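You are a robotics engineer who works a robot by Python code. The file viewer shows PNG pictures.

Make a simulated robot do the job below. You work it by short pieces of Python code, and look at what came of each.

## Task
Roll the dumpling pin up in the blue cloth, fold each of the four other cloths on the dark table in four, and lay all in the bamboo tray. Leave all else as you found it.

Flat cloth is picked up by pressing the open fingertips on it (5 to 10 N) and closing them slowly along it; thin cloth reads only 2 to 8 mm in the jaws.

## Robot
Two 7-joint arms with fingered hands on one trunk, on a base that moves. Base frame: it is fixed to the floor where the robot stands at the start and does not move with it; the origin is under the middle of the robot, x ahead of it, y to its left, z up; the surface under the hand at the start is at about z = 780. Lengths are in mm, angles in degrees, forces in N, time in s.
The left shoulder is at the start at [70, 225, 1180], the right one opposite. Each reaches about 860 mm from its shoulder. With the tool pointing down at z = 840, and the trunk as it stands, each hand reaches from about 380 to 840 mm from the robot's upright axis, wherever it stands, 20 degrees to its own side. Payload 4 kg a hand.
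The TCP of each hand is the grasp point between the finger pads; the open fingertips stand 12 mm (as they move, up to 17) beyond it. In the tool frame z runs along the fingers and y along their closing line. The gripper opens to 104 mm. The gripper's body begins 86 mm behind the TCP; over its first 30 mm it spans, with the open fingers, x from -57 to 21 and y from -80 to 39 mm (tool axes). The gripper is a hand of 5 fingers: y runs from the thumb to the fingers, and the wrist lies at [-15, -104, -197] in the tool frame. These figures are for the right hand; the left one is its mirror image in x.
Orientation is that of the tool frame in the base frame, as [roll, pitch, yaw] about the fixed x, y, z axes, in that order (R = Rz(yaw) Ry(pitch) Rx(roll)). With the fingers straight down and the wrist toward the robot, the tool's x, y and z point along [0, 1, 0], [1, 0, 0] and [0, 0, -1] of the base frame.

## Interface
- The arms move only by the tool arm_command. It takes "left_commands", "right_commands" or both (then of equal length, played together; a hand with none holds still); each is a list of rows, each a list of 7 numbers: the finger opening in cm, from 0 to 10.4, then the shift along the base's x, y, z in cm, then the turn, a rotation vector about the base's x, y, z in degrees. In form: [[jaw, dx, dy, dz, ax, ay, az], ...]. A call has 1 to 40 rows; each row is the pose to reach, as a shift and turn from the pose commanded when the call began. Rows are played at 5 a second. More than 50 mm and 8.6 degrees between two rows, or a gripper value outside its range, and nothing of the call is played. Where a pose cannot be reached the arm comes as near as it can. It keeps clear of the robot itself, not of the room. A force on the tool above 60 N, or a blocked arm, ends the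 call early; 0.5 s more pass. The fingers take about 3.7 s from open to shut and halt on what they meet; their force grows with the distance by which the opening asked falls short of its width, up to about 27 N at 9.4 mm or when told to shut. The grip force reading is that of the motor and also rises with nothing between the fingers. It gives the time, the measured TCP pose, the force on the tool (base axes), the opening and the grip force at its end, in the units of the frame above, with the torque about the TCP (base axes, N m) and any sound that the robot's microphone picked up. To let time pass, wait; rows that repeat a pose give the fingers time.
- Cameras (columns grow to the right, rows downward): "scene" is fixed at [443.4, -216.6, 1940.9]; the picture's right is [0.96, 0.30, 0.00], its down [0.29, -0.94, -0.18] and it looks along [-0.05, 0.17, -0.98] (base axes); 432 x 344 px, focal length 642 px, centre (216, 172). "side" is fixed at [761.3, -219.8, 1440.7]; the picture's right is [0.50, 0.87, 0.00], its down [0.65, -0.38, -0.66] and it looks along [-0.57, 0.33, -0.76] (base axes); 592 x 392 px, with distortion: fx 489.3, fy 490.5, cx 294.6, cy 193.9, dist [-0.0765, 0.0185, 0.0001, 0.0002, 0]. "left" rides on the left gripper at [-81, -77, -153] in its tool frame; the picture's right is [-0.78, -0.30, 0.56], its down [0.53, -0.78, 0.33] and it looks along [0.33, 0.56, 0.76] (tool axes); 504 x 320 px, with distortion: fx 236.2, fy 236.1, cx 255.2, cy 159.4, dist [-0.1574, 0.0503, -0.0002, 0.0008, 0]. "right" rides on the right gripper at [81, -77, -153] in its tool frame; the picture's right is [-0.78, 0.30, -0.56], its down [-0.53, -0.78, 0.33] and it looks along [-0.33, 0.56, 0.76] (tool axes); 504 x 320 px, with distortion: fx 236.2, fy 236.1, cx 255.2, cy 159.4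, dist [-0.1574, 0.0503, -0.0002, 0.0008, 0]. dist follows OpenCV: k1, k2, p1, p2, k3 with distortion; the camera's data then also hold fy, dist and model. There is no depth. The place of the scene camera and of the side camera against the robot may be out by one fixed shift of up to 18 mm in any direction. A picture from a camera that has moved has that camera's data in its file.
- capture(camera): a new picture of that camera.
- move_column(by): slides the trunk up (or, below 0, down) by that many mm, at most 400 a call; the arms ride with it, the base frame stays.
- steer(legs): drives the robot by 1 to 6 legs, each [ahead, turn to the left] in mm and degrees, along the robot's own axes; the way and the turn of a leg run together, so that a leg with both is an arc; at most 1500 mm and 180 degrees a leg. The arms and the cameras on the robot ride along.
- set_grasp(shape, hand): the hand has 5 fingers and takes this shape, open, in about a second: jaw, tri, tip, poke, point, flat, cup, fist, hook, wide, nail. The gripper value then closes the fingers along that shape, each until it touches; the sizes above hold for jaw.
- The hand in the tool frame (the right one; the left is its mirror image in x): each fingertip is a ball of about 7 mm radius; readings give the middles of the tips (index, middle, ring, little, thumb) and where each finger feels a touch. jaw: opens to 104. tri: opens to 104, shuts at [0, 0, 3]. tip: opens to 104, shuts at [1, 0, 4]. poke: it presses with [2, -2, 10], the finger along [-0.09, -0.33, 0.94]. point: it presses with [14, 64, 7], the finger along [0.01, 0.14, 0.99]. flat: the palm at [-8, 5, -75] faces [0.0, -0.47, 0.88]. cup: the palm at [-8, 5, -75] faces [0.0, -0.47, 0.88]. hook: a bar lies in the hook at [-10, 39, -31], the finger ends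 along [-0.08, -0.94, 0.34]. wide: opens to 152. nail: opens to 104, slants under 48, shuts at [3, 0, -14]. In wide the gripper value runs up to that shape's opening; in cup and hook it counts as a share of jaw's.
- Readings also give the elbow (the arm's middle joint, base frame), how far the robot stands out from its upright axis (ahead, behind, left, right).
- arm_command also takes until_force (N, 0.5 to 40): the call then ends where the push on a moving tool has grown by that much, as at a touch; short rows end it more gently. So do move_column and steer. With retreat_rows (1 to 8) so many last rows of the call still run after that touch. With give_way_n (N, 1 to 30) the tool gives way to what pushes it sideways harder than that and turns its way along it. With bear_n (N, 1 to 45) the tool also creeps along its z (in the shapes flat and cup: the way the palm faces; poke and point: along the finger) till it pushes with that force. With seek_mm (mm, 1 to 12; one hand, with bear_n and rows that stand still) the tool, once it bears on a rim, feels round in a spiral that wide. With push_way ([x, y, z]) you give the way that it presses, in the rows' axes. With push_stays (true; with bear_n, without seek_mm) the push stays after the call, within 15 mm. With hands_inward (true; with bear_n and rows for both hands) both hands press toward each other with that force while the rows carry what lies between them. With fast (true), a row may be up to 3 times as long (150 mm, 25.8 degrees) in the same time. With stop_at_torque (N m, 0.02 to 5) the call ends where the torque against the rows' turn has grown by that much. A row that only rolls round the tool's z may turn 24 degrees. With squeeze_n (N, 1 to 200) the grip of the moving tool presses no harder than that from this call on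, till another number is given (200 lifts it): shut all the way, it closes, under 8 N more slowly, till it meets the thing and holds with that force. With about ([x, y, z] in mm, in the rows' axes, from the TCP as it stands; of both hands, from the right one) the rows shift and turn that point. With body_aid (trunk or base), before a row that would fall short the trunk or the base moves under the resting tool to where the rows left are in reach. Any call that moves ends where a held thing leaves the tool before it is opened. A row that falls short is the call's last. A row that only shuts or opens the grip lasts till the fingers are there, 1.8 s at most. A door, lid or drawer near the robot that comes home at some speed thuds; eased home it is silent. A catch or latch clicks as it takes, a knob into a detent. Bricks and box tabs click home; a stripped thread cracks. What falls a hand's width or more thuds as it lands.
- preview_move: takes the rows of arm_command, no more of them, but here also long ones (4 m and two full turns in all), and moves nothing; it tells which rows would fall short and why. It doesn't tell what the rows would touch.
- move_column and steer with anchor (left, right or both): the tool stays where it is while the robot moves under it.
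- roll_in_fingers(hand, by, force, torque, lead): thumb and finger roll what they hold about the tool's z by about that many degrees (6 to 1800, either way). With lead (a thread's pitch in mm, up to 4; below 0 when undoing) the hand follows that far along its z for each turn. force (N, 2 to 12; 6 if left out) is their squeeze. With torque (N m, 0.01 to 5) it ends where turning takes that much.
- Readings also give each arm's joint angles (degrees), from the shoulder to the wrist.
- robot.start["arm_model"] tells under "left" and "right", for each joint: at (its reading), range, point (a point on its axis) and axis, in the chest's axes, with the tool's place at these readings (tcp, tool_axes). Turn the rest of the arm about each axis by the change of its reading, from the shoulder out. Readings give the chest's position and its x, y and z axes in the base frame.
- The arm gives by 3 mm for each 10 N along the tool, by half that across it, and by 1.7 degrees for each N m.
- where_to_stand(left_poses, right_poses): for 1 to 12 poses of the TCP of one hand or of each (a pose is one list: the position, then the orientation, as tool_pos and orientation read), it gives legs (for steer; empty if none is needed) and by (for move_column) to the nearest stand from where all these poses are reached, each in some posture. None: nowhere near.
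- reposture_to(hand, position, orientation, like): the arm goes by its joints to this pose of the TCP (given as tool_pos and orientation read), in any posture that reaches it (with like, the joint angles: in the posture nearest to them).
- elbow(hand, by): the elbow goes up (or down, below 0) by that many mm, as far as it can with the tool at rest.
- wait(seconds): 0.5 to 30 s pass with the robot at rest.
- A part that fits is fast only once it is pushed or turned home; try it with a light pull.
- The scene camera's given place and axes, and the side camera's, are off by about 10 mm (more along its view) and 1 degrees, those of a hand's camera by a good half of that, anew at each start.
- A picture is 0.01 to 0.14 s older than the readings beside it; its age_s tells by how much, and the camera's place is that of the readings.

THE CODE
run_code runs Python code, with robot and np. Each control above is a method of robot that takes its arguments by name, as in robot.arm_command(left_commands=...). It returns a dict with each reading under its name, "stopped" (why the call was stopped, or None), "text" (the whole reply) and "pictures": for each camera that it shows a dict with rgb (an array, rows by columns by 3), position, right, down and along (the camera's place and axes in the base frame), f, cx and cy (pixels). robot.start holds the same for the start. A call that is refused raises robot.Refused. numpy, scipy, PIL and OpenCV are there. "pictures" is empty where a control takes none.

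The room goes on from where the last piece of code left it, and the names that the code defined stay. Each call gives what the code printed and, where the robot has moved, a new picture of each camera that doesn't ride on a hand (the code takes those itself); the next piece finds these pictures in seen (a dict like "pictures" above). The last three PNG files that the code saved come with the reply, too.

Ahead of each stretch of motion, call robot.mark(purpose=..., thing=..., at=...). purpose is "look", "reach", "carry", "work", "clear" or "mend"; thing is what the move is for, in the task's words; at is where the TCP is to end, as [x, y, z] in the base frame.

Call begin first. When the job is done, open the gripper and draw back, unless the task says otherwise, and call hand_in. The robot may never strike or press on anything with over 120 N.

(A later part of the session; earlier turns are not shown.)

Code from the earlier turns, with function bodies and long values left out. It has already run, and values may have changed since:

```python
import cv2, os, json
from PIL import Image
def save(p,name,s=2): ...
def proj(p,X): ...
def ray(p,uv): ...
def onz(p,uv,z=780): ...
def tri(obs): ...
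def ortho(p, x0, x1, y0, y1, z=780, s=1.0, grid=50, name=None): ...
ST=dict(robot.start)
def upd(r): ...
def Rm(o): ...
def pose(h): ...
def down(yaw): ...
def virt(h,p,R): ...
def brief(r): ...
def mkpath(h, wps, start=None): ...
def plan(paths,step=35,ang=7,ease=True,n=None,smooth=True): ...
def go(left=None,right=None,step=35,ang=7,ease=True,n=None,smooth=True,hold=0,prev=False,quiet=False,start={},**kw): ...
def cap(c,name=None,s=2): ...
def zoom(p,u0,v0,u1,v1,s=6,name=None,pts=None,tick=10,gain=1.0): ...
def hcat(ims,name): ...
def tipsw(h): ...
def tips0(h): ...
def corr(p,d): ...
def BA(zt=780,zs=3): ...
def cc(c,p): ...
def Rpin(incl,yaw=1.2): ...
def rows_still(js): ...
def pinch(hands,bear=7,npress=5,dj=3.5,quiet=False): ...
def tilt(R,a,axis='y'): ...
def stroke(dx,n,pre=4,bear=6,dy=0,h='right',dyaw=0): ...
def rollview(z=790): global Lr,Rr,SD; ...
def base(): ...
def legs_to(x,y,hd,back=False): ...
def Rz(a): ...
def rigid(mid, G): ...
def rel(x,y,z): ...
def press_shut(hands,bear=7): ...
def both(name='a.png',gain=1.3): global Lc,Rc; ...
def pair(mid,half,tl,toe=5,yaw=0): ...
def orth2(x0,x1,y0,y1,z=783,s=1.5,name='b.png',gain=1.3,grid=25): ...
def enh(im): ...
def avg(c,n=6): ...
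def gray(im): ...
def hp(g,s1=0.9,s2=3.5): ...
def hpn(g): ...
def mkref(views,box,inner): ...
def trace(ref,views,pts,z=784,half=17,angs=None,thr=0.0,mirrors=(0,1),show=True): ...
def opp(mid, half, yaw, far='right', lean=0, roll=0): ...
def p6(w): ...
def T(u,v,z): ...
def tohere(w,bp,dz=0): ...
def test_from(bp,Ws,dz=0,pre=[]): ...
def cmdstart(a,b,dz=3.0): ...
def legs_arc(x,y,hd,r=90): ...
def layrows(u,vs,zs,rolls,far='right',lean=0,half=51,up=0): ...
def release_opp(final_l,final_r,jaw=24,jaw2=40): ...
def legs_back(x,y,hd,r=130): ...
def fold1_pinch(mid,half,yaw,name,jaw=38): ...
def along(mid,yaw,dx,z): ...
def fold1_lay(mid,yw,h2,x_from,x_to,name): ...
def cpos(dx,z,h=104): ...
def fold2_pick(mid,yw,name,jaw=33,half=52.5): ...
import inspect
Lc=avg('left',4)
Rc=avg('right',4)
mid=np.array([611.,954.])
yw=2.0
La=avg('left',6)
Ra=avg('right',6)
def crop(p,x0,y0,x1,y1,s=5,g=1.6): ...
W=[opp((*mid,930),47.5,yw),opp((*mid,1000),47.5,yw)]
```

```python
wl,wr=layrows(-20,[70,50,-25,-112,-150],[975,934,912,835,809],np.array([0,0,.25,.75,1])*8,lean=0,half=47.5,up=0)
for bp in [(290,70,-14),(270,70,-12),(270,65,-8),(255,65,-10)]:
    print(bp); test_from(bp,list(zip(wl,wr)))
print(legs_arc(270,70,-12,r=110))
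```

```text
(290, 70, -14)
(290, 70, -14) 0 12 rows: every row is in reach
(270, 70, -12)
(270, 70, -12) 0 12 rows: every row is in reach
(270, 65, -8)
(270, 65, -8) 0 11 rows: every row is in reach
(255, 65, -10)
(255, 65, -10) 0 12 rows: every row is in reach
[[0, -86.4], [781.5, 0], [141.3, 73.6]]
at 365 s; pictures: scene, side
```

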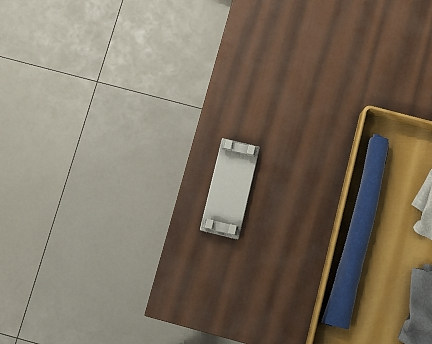

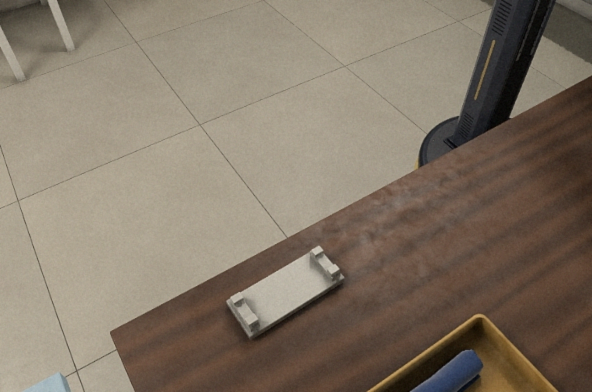

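```python
legs=legs_arc(270,70,-12,r=110)
robot.mark(purpose='carry',thing='green cloth',at=[790,-40,1000])
r=upd(robot.steer(legs=legs)); brief(r); print(base())
both()
```

```text
t=376.2 stopped=None
 L [703.9, -21.7, 1000.0] [179.8, -0.2, -8.1] F=[2.4, 1.1, -1.0] open=5.1 grip=26.8
 R [797.0, -35.0, 1000.0] [-179.8, 0.2, 172.1] F=[-3.0, 2.1, -1.8] open=0.0 grip=26.5
(array([269. ,  49.5]), -9.03845401759566)
at 377 s; pictures: scene, side, a.png
```

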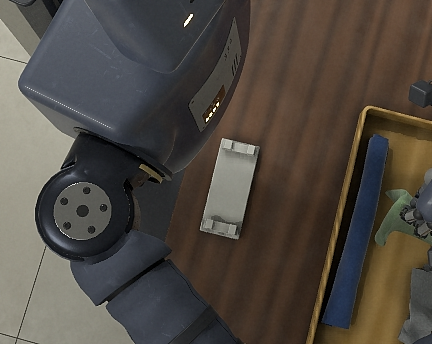

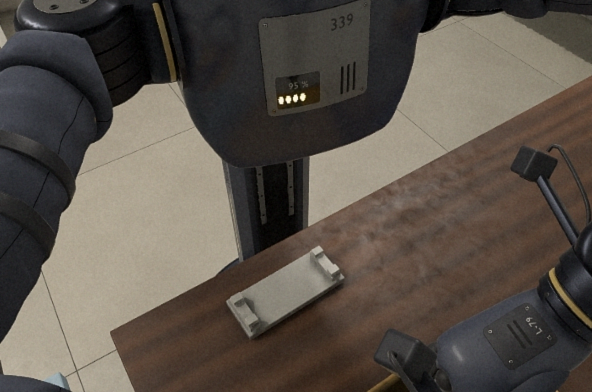

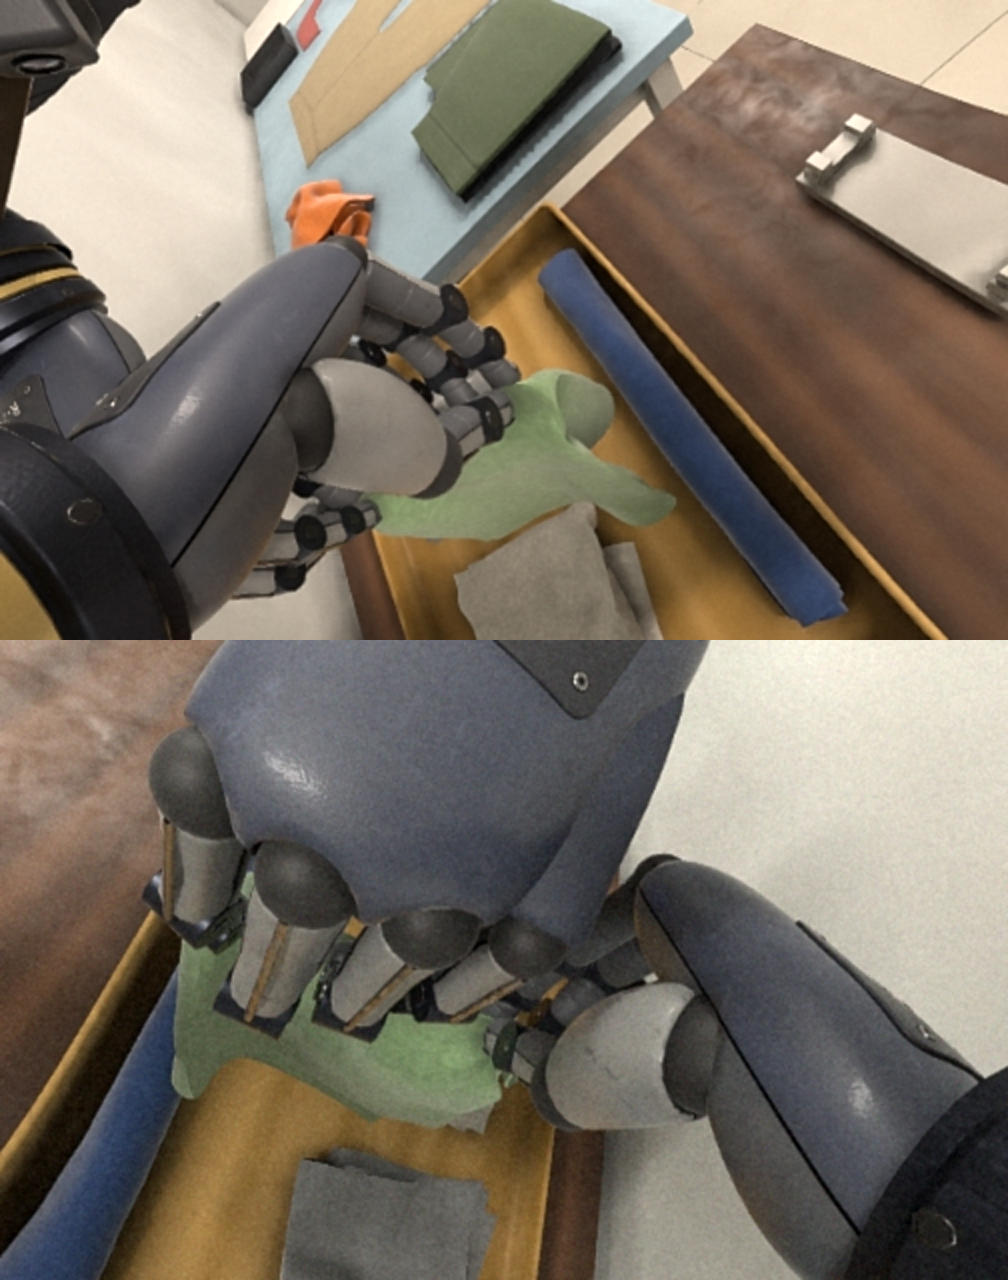

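```python
Sc=avg('scene',4); La=avg('left',4); Ra=avg('right',4)
zoom(Sc,350,160,432,280,s=9,name='a.png',gain=1.5)
zoom(La,170,170,360,290,s=6,name='b.png',gain=1.4)
zoom(Ra,70,100,280,270,s=5,name='c.png',gain=1.4)
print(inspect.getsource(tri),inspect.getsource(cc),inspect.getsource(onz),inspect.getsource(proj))
```

```text
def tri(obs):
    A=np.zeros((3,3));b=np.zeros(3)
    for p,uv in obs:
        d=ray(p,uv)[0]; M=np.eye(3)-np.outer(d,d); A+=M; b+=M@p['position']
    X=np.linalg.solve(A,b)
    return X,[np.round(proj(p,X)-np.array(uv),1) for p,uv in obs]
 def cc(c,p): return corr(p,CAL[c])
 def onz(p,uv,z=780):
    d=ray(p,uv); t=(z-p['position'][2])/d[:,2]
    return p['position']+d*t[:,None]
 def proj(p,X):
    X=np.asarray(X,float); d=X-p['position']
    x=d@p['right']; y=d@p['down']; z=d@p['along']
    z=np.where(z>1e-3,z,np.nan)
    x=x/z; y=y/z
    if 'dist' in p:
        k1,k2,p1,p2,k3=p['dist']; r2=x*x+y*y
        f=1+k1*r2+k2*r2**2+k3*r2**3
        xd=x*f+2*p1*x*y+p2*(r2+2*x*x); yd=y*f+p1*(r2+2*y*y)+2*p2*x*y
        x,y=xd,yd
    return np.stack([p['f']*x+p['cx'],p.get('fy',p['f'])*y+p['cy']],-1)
at 379 s; pictures: a.png, b.png, c.png
```

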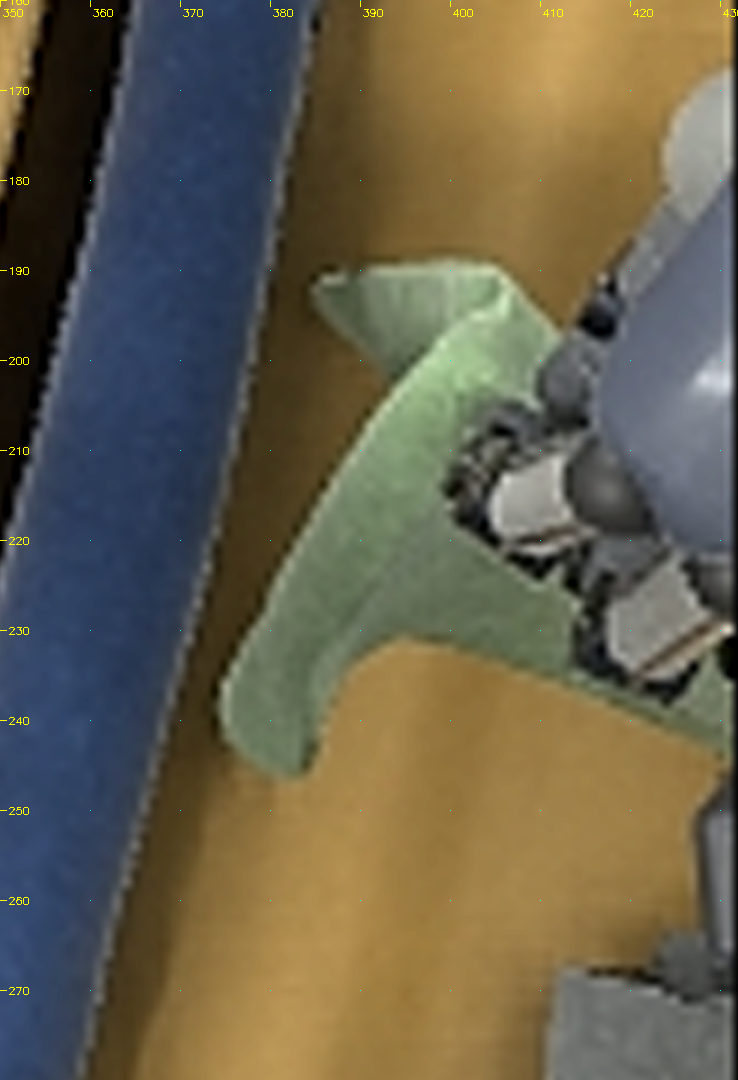

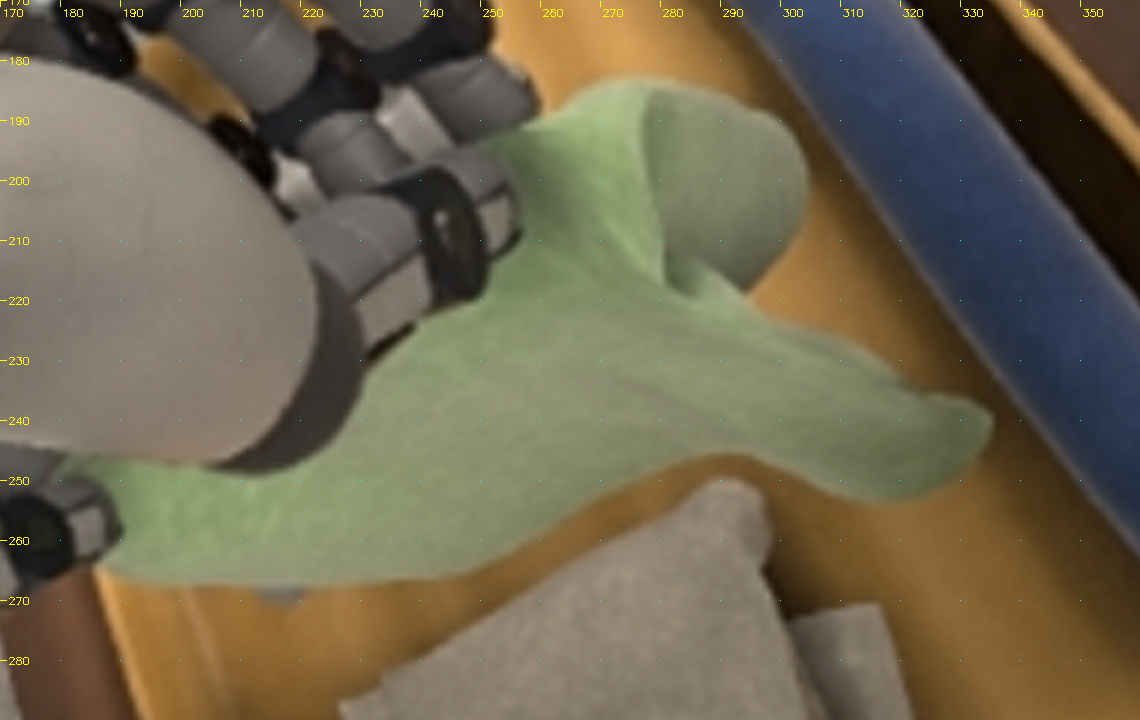

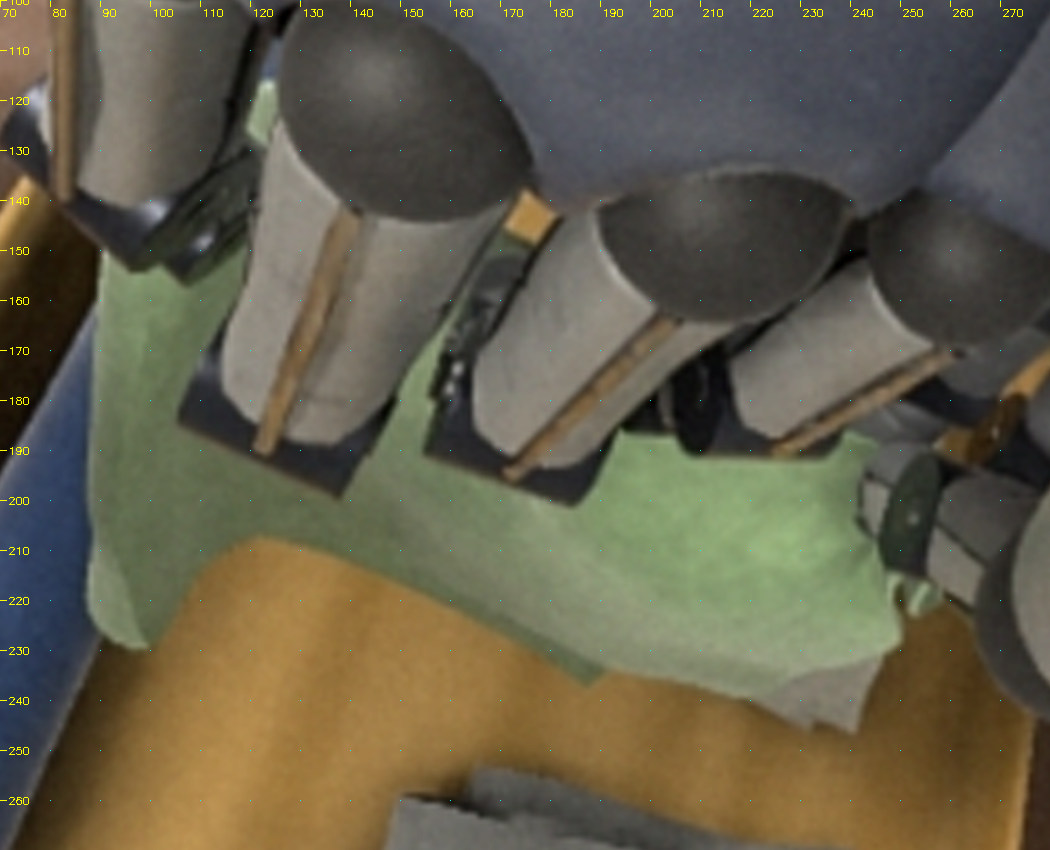

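```python
Scc,Lcc,Rcc=cc('scene',Sc),cc('left',La),cc('right',Ra)
print(tri([(Scc,(385,191)),(Lcc,(335,240))]))
print(tri([(Scc,(382,246)),(Rcc,(99,229))]))
print(tri([(Scc,(375,238)),(Lcc,(304,202))]))
print(tri([(Scc,(405,191)),(Lcc,(281,218))]))
print(tri([(Rcc,(188,237)),(Lcc,(247,265))]))
print(pose('left')[0],pose('right')[0])
```

```text
(array([686.88315698,  15.09492684, 857.5613827 ]), [array([0.4, 0.1]), array([ 0.5, -0.3])])
(array([703.66018263, -74.8864205 , 859.66828583]), [array([ 0. , -0.2]), array([-0.1,  0.3])])
(array([699.17696332, -60.96353822, 825.56685669]), [array([1.2, 0.3]), array([ 1.2, -0.7])])
(array([689.93469517,  -1.49760973, 975.2263743 ]), [array([1., 0.]), array([ 1.3, -1.1])])
(array([821.58077536, -38.8384212 , 825.32139065]), [array([ 9.2, -2.8]), array([ 4.5, -7.2])])
[ 703.9  -21.7 1000. ] [ 797.  -35. 1000.]
at 379 s; pictures: none, as the robot has not moved
```

```python
wl,wr=layrows(-18,[-85,-72,22,116,154],[972,928,906,829,804],np.array([0,0,.25,.75,1])*-8,lean=0,half=47.3,up=0)
wr=[(w[0]+[0,0,dz],w[1]) for w,dz in zip(wr,[0,2,4,7,7])]
r=go(left=wl,right=wr,prev=True,step=15)
if 'every row is in reach' in r['text']:
    robot.mark(purpose='carry',thing='green cloth',at=wr[-1][0].round().tolist())
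    go(left=wl,right=wr,step=16)
both()
```

```text
30 rows: every row is in reach
t=385.1 stopped=None
 L [727.5, 106.2, 804.3] [172.0, 0.0, 1.9] F=[3.7, -0.7, 0.4] open=4.8 grip=27.3
 R [820.9, 109.7, 810.4] [-171.9, -0.1, -178.1] F=[-2.2, 1.8, 0.2] open=0.0 grip=27.4
  left joints allow a turn about the tool's z of: [70.0, 0.0]
  right joints allow a turn about the tool's z of: [100.0, -20.0]
at 385 s; pictures: scene, side, a.png
```

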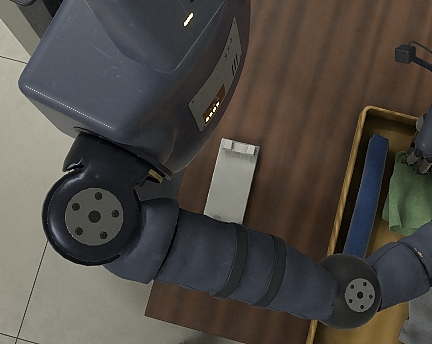

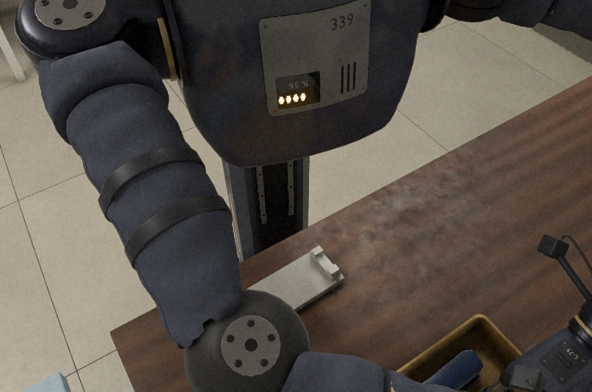

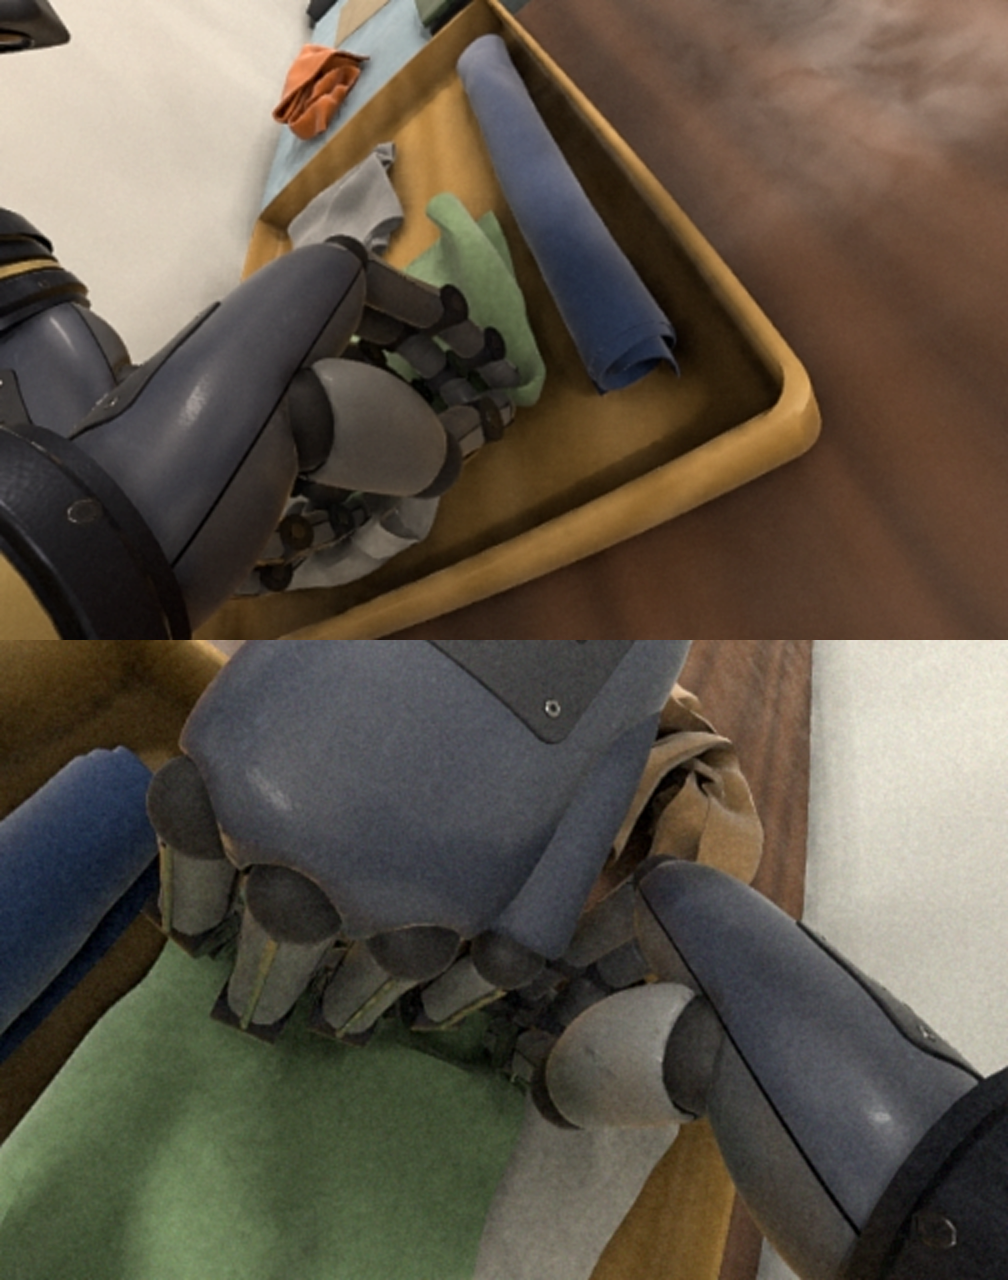

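```python
Sc=avg('scene',4); La=avg('left',4); Ra=avg('right',4)
zoom(Sc,350,130,432,260,s=8,name='a.png',gain=1.6)
zoom(La,130,60,300,220,s=6,name='b.png',gain=1.5)
```

```text
at 385 s; pictures: a.png, b.png
```

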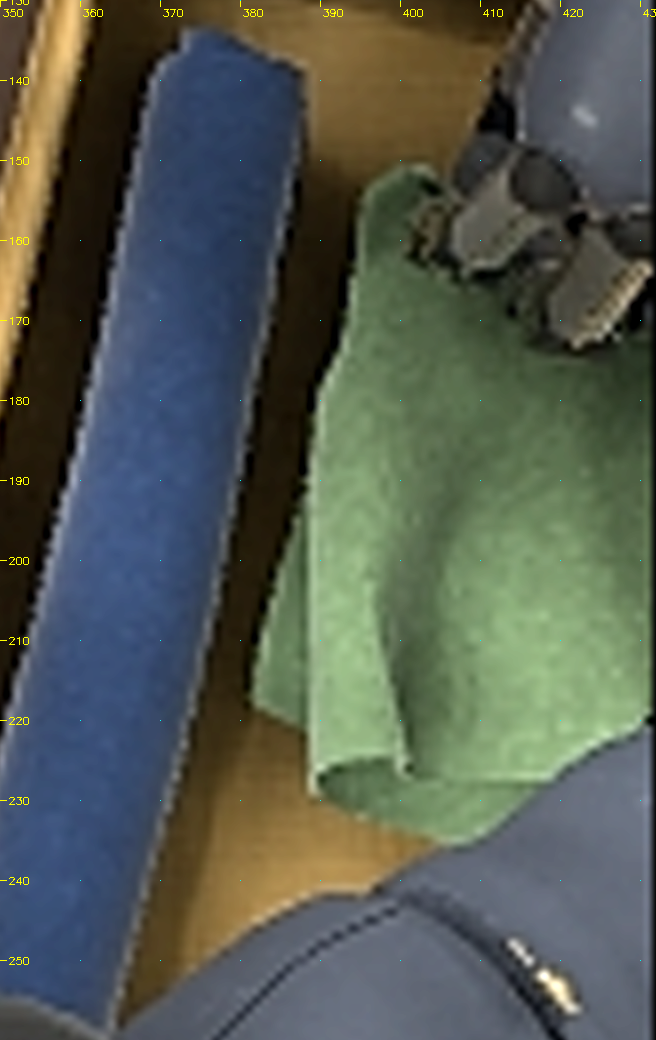

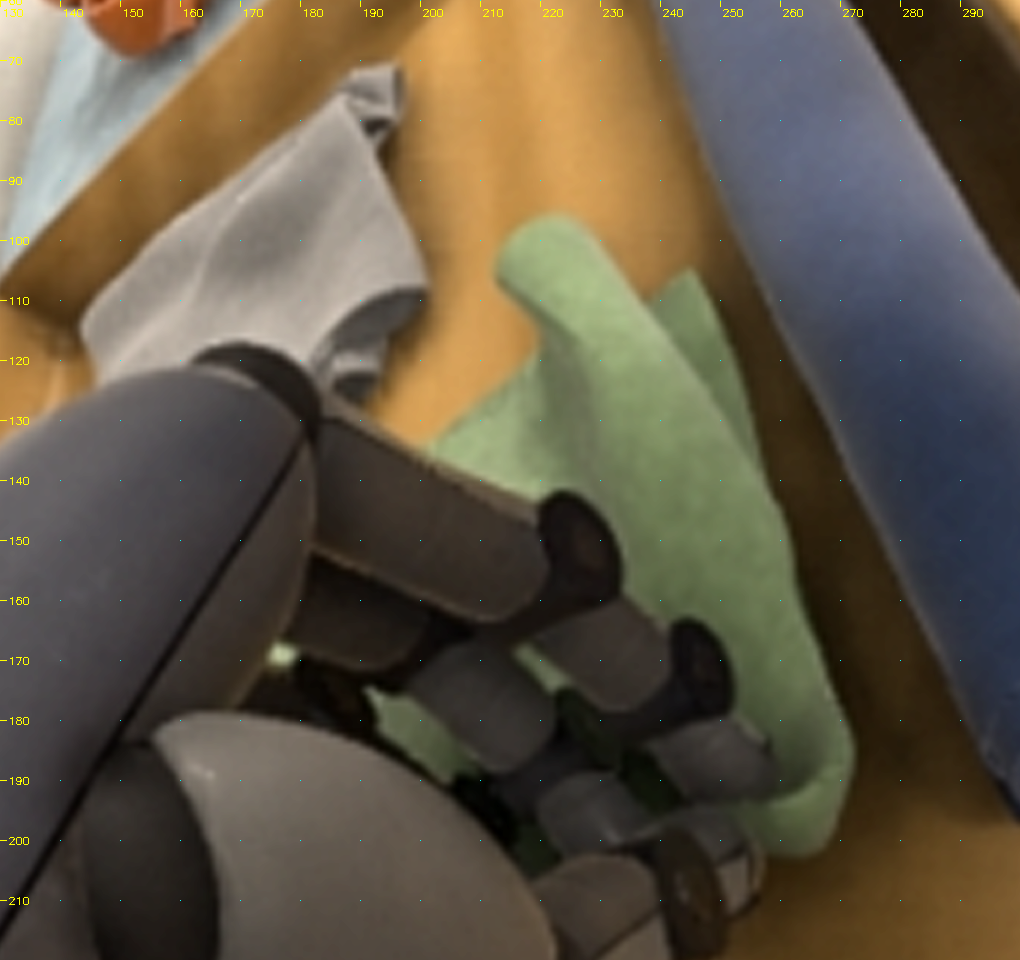

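```python
hd=base()[1]
robot.mark(purpose='clear',thing='green cloth',at=rel(490,-160,980).round().tolist())
release_opp((rel(500,170,980),down(60+hd)),(rel(490,-150,980),down(120+hd)))
Lc=avg('left',4);Rc=avg('right',4)
both()
orth2(620,980,-280,200,z=797,s=1.7)
```

```text
17 rows: every row is in reach
t=390.2 stopped=None
 L [790.9, 138.9, 980.0] [-179.8, -0.2, 50.8] F=[-0.7, 0.0, -0.6] open=39.0 grip=0.1
 R [729.1, -175.4, 980.7] [180.0, -0.2, 110.9] F=[1.0, 2.9, 0.0] open=38.4 grip=0.0
  left joints allow a turn about the tool's z of: [200.0, -130.0]
  right joints allow a turn about the tool's z of: [130.0, -200.0]
at 390 s; pictures: scene, side, a.png, b.png
```

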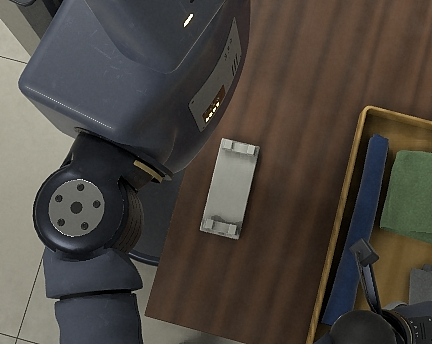

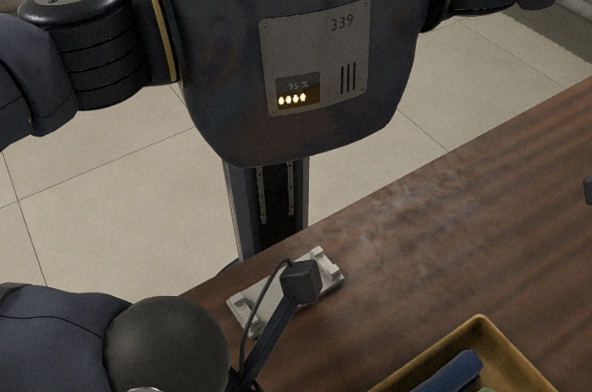

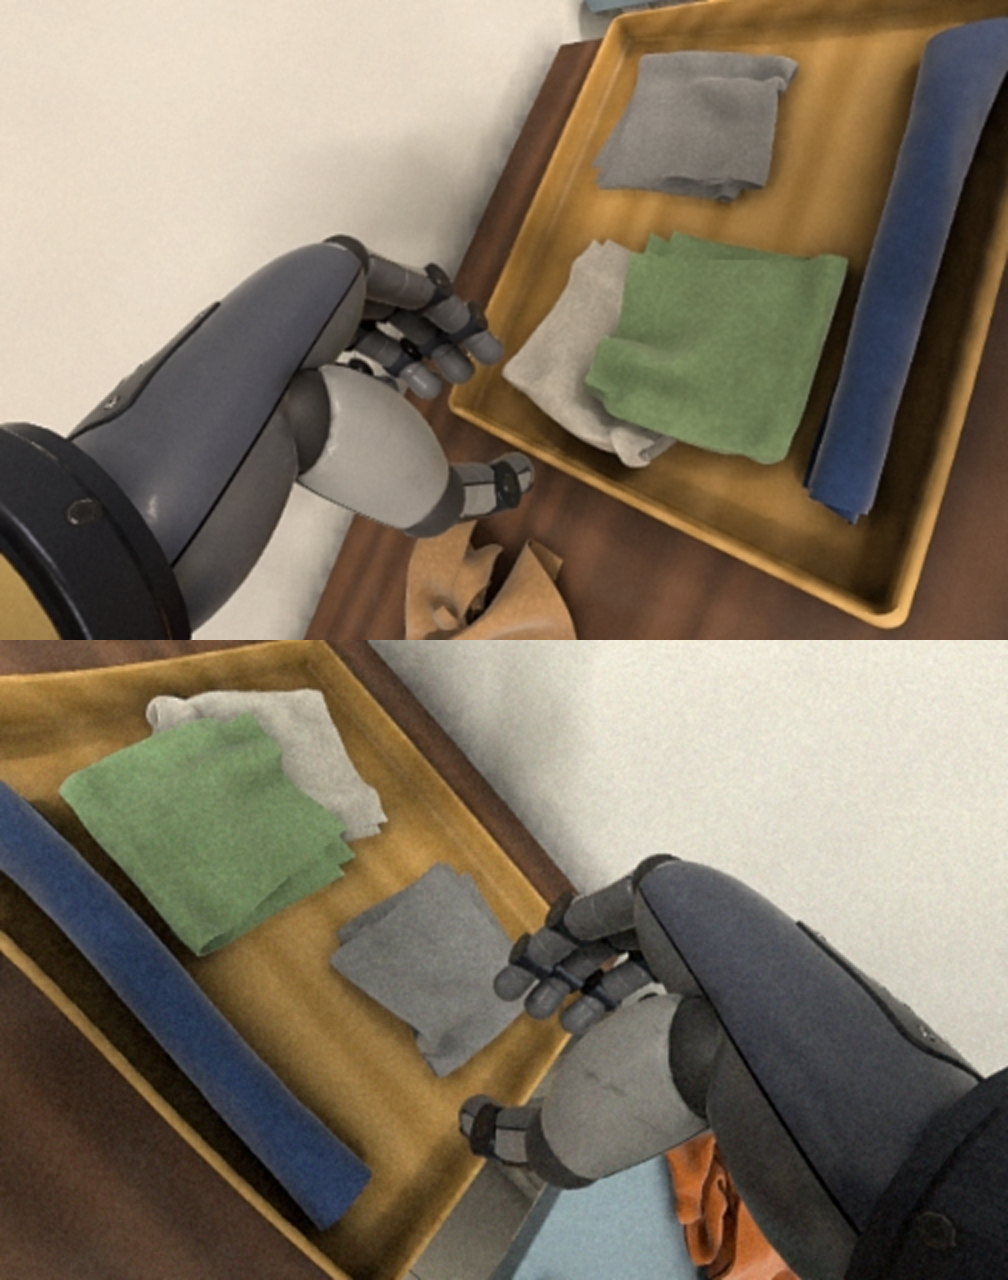

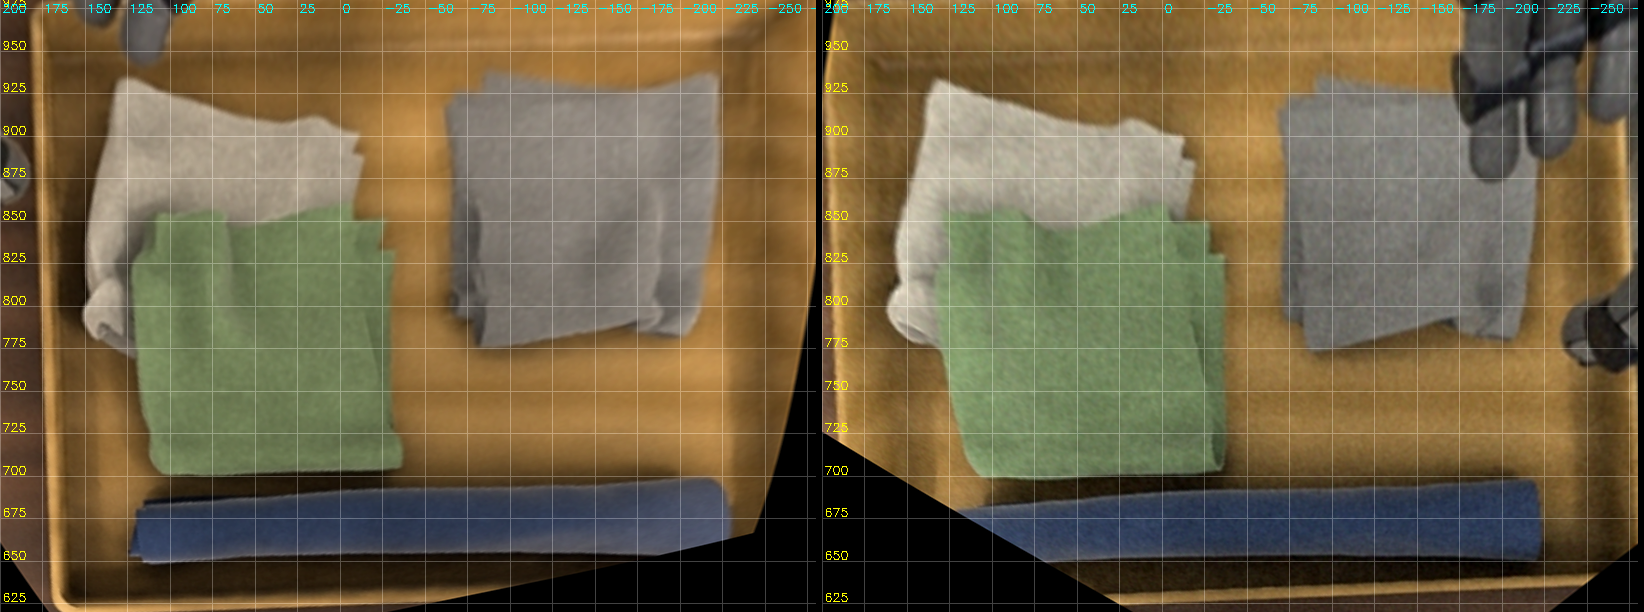

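```python
LT0,RT0=Lc,Rc
print(ST['text'] if 'text' in ST else ST.keys())
robot.mark(purpose='reach',thing='tan cloth',at=[780,180,980])
r=upd(robot.steer(legs=[[0,39]])); brief(r); print(base())
Lc=avg('left',6);Rc=avg('right',6); LT1,RT1=Lc,Rc
both()
orth2(700,1000,200,500,z=800,s=2.6)
```

```text
t: 390.2
left_tool_pos: [790.9, 138.9, 980.0]
left_orientation: [-179.8, -0.2, 50.8]
left_wrist_force: [-0.7, 0.0, -0.6]
left_wrist_torque: [-0.24, -0.05, 0.01]
left_opening: 39.0
left_finger_force: 0.1
left_shape: jaw
left_fingertips: [[-6.2, 27.3, 4.3], [11.0, 25.6, 4.1], [28.2, 26.8, -0.1], [42.6, 28.6, -12.0], [0.6, -27.8, 2.9]]
left_joint angles: [108.8, 57.2, -113.5, 121.4, 70.0, -48.7, 43.0]
left_elbow: [600.0, 496.0, 1238.0]
right_tool_pos: [729.1, -175.4, 980.7]
right_orientation: [180.0, -0.2, 110.9]
right_wrist_force: [1.0, 2.9, 0.0]
right_wrist_torque: [-0.43, 0.14, 0.06]
right_opening: 38.4
right_finger_force: 0.0
right_shape: jaw
right_fingertips: [[5.4, 27.5, 3.8], [-11.3, 27.0, 4.2], [-27.5, 28.1, -0.2], [-43.7, 28.8, -11.9], [-1.3, -28.4, 3.7]]
right_joint angles: [96.4, 57.1, -98.5, 123.9, 66.0, -56.9, 45.0]
right_elbow: [454.0, -477.0, 1202.0]
left joints allow a turn about the tool's z of: [200.0, -130.0]
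right joints allow a turn about the tool's z of: [130.0, -200.0]
trunk travel left (down, up): [-679.0, 261.0]
robot x, y, heading: [270.3, 51.0, -9.0]
stands out: [570.0, 270.0, 570.0, 560.0]
chest position: [269.4, 50.1, 1183.2]
chest axes: [[0.9876, -0.1571, -0.0001], [0.1571, 0.9876, -0.0001], [0.0001, 0.0001, 1.0]]
t=392.6 stopped=None
 L [609.0, 455.2, 980.2] [179.8, 0.0, 91.6] F=[-0.5, 0.1, -0.1] open=39.0 grip=0.1
 R [766.1, 176.1, 980.3] [-179.9, -0.1, 151.4] F=[-1.6, 1.1, -1.3] open=38.4 grip=0.2
(array([269.8,  49.7]), 31.331246288413166)
at 393 s; pictures: scene, side, a.png, b.png
```

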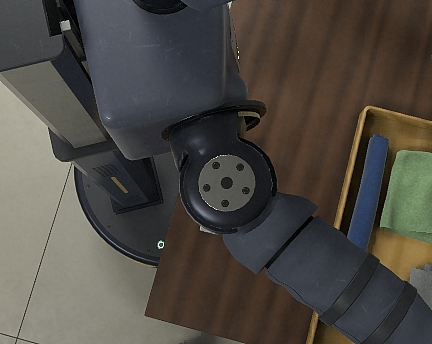

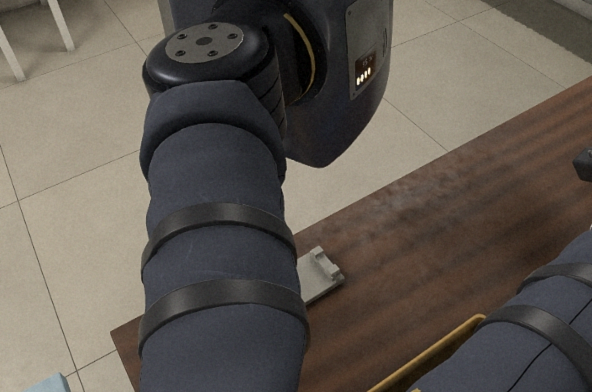

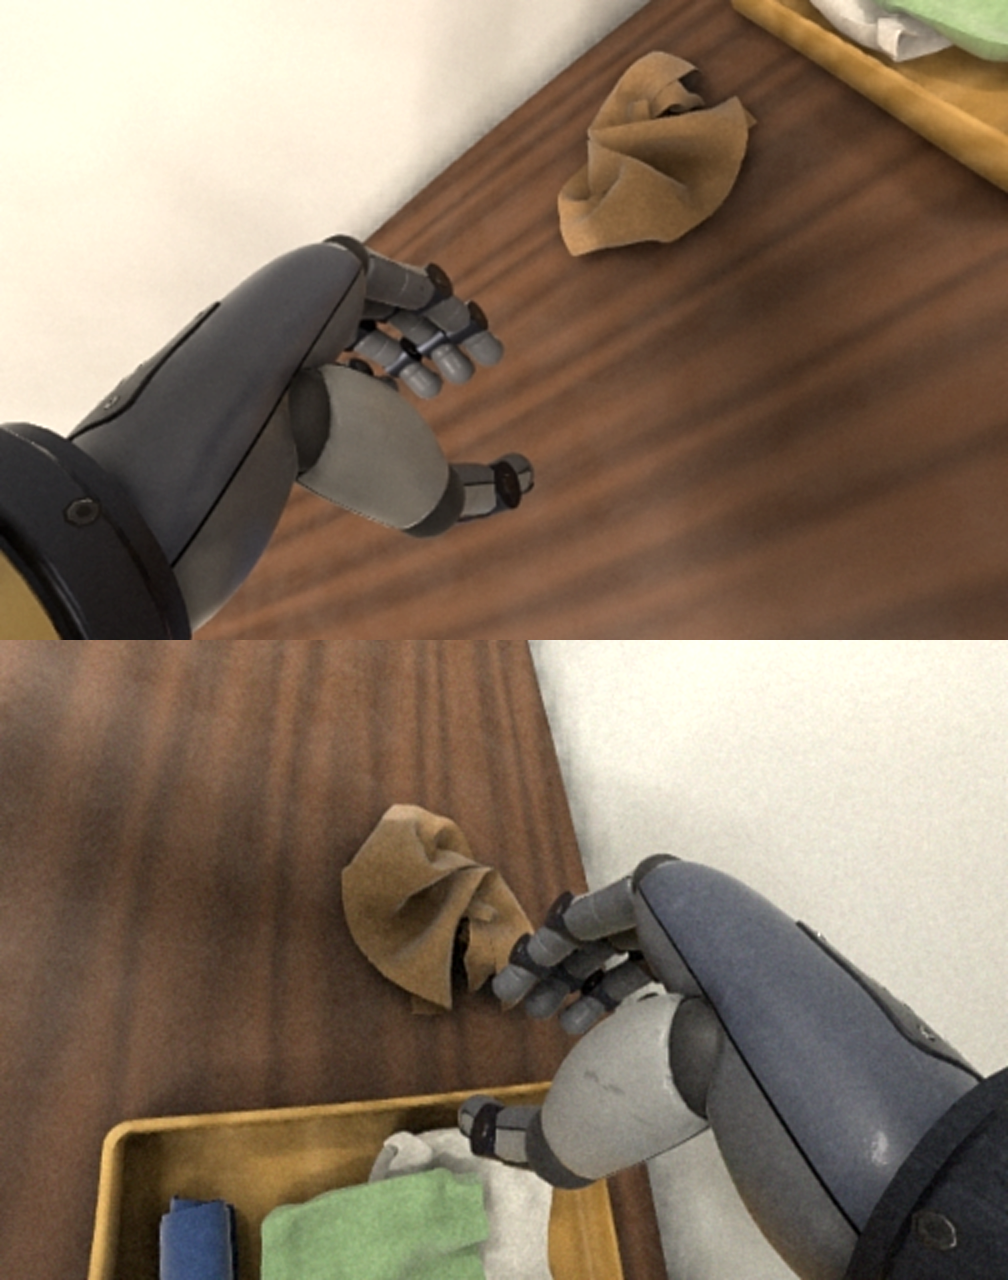

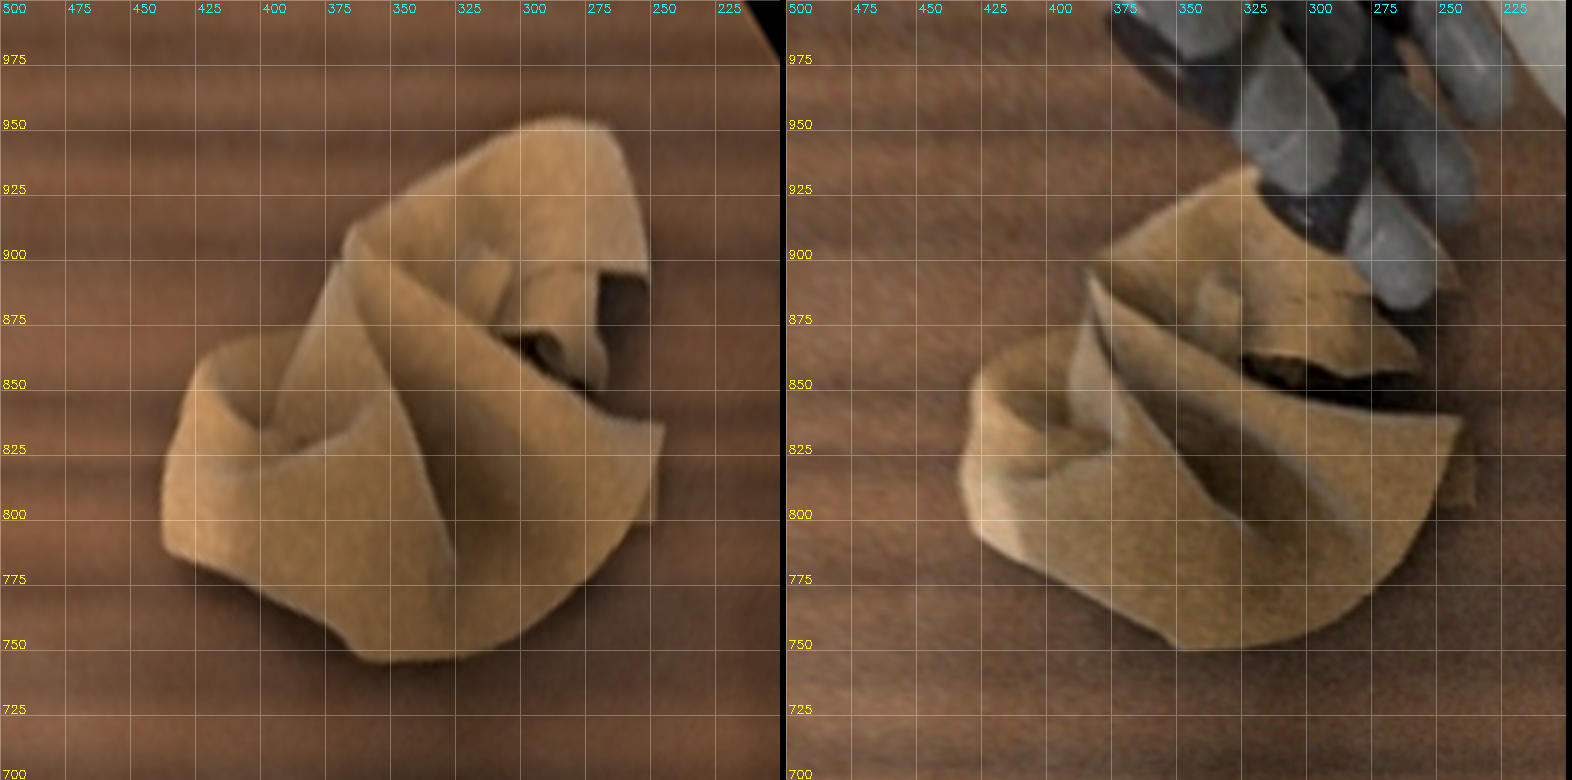

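```python
LT1=avg('left',16);RT1=avg('right',24)
zoom(LT1,270,15,390,135,s=10,name='a.png',gain=1.7)
zoom(RT1,160,72,280,197,s=10,name='b.png',gain=1.9)
zoom(LT0,190,250,300,320,s=10,name='c.png',gain=1.7)
```

```text
at 393 s; pictures: a.png, b.png, c.png
```

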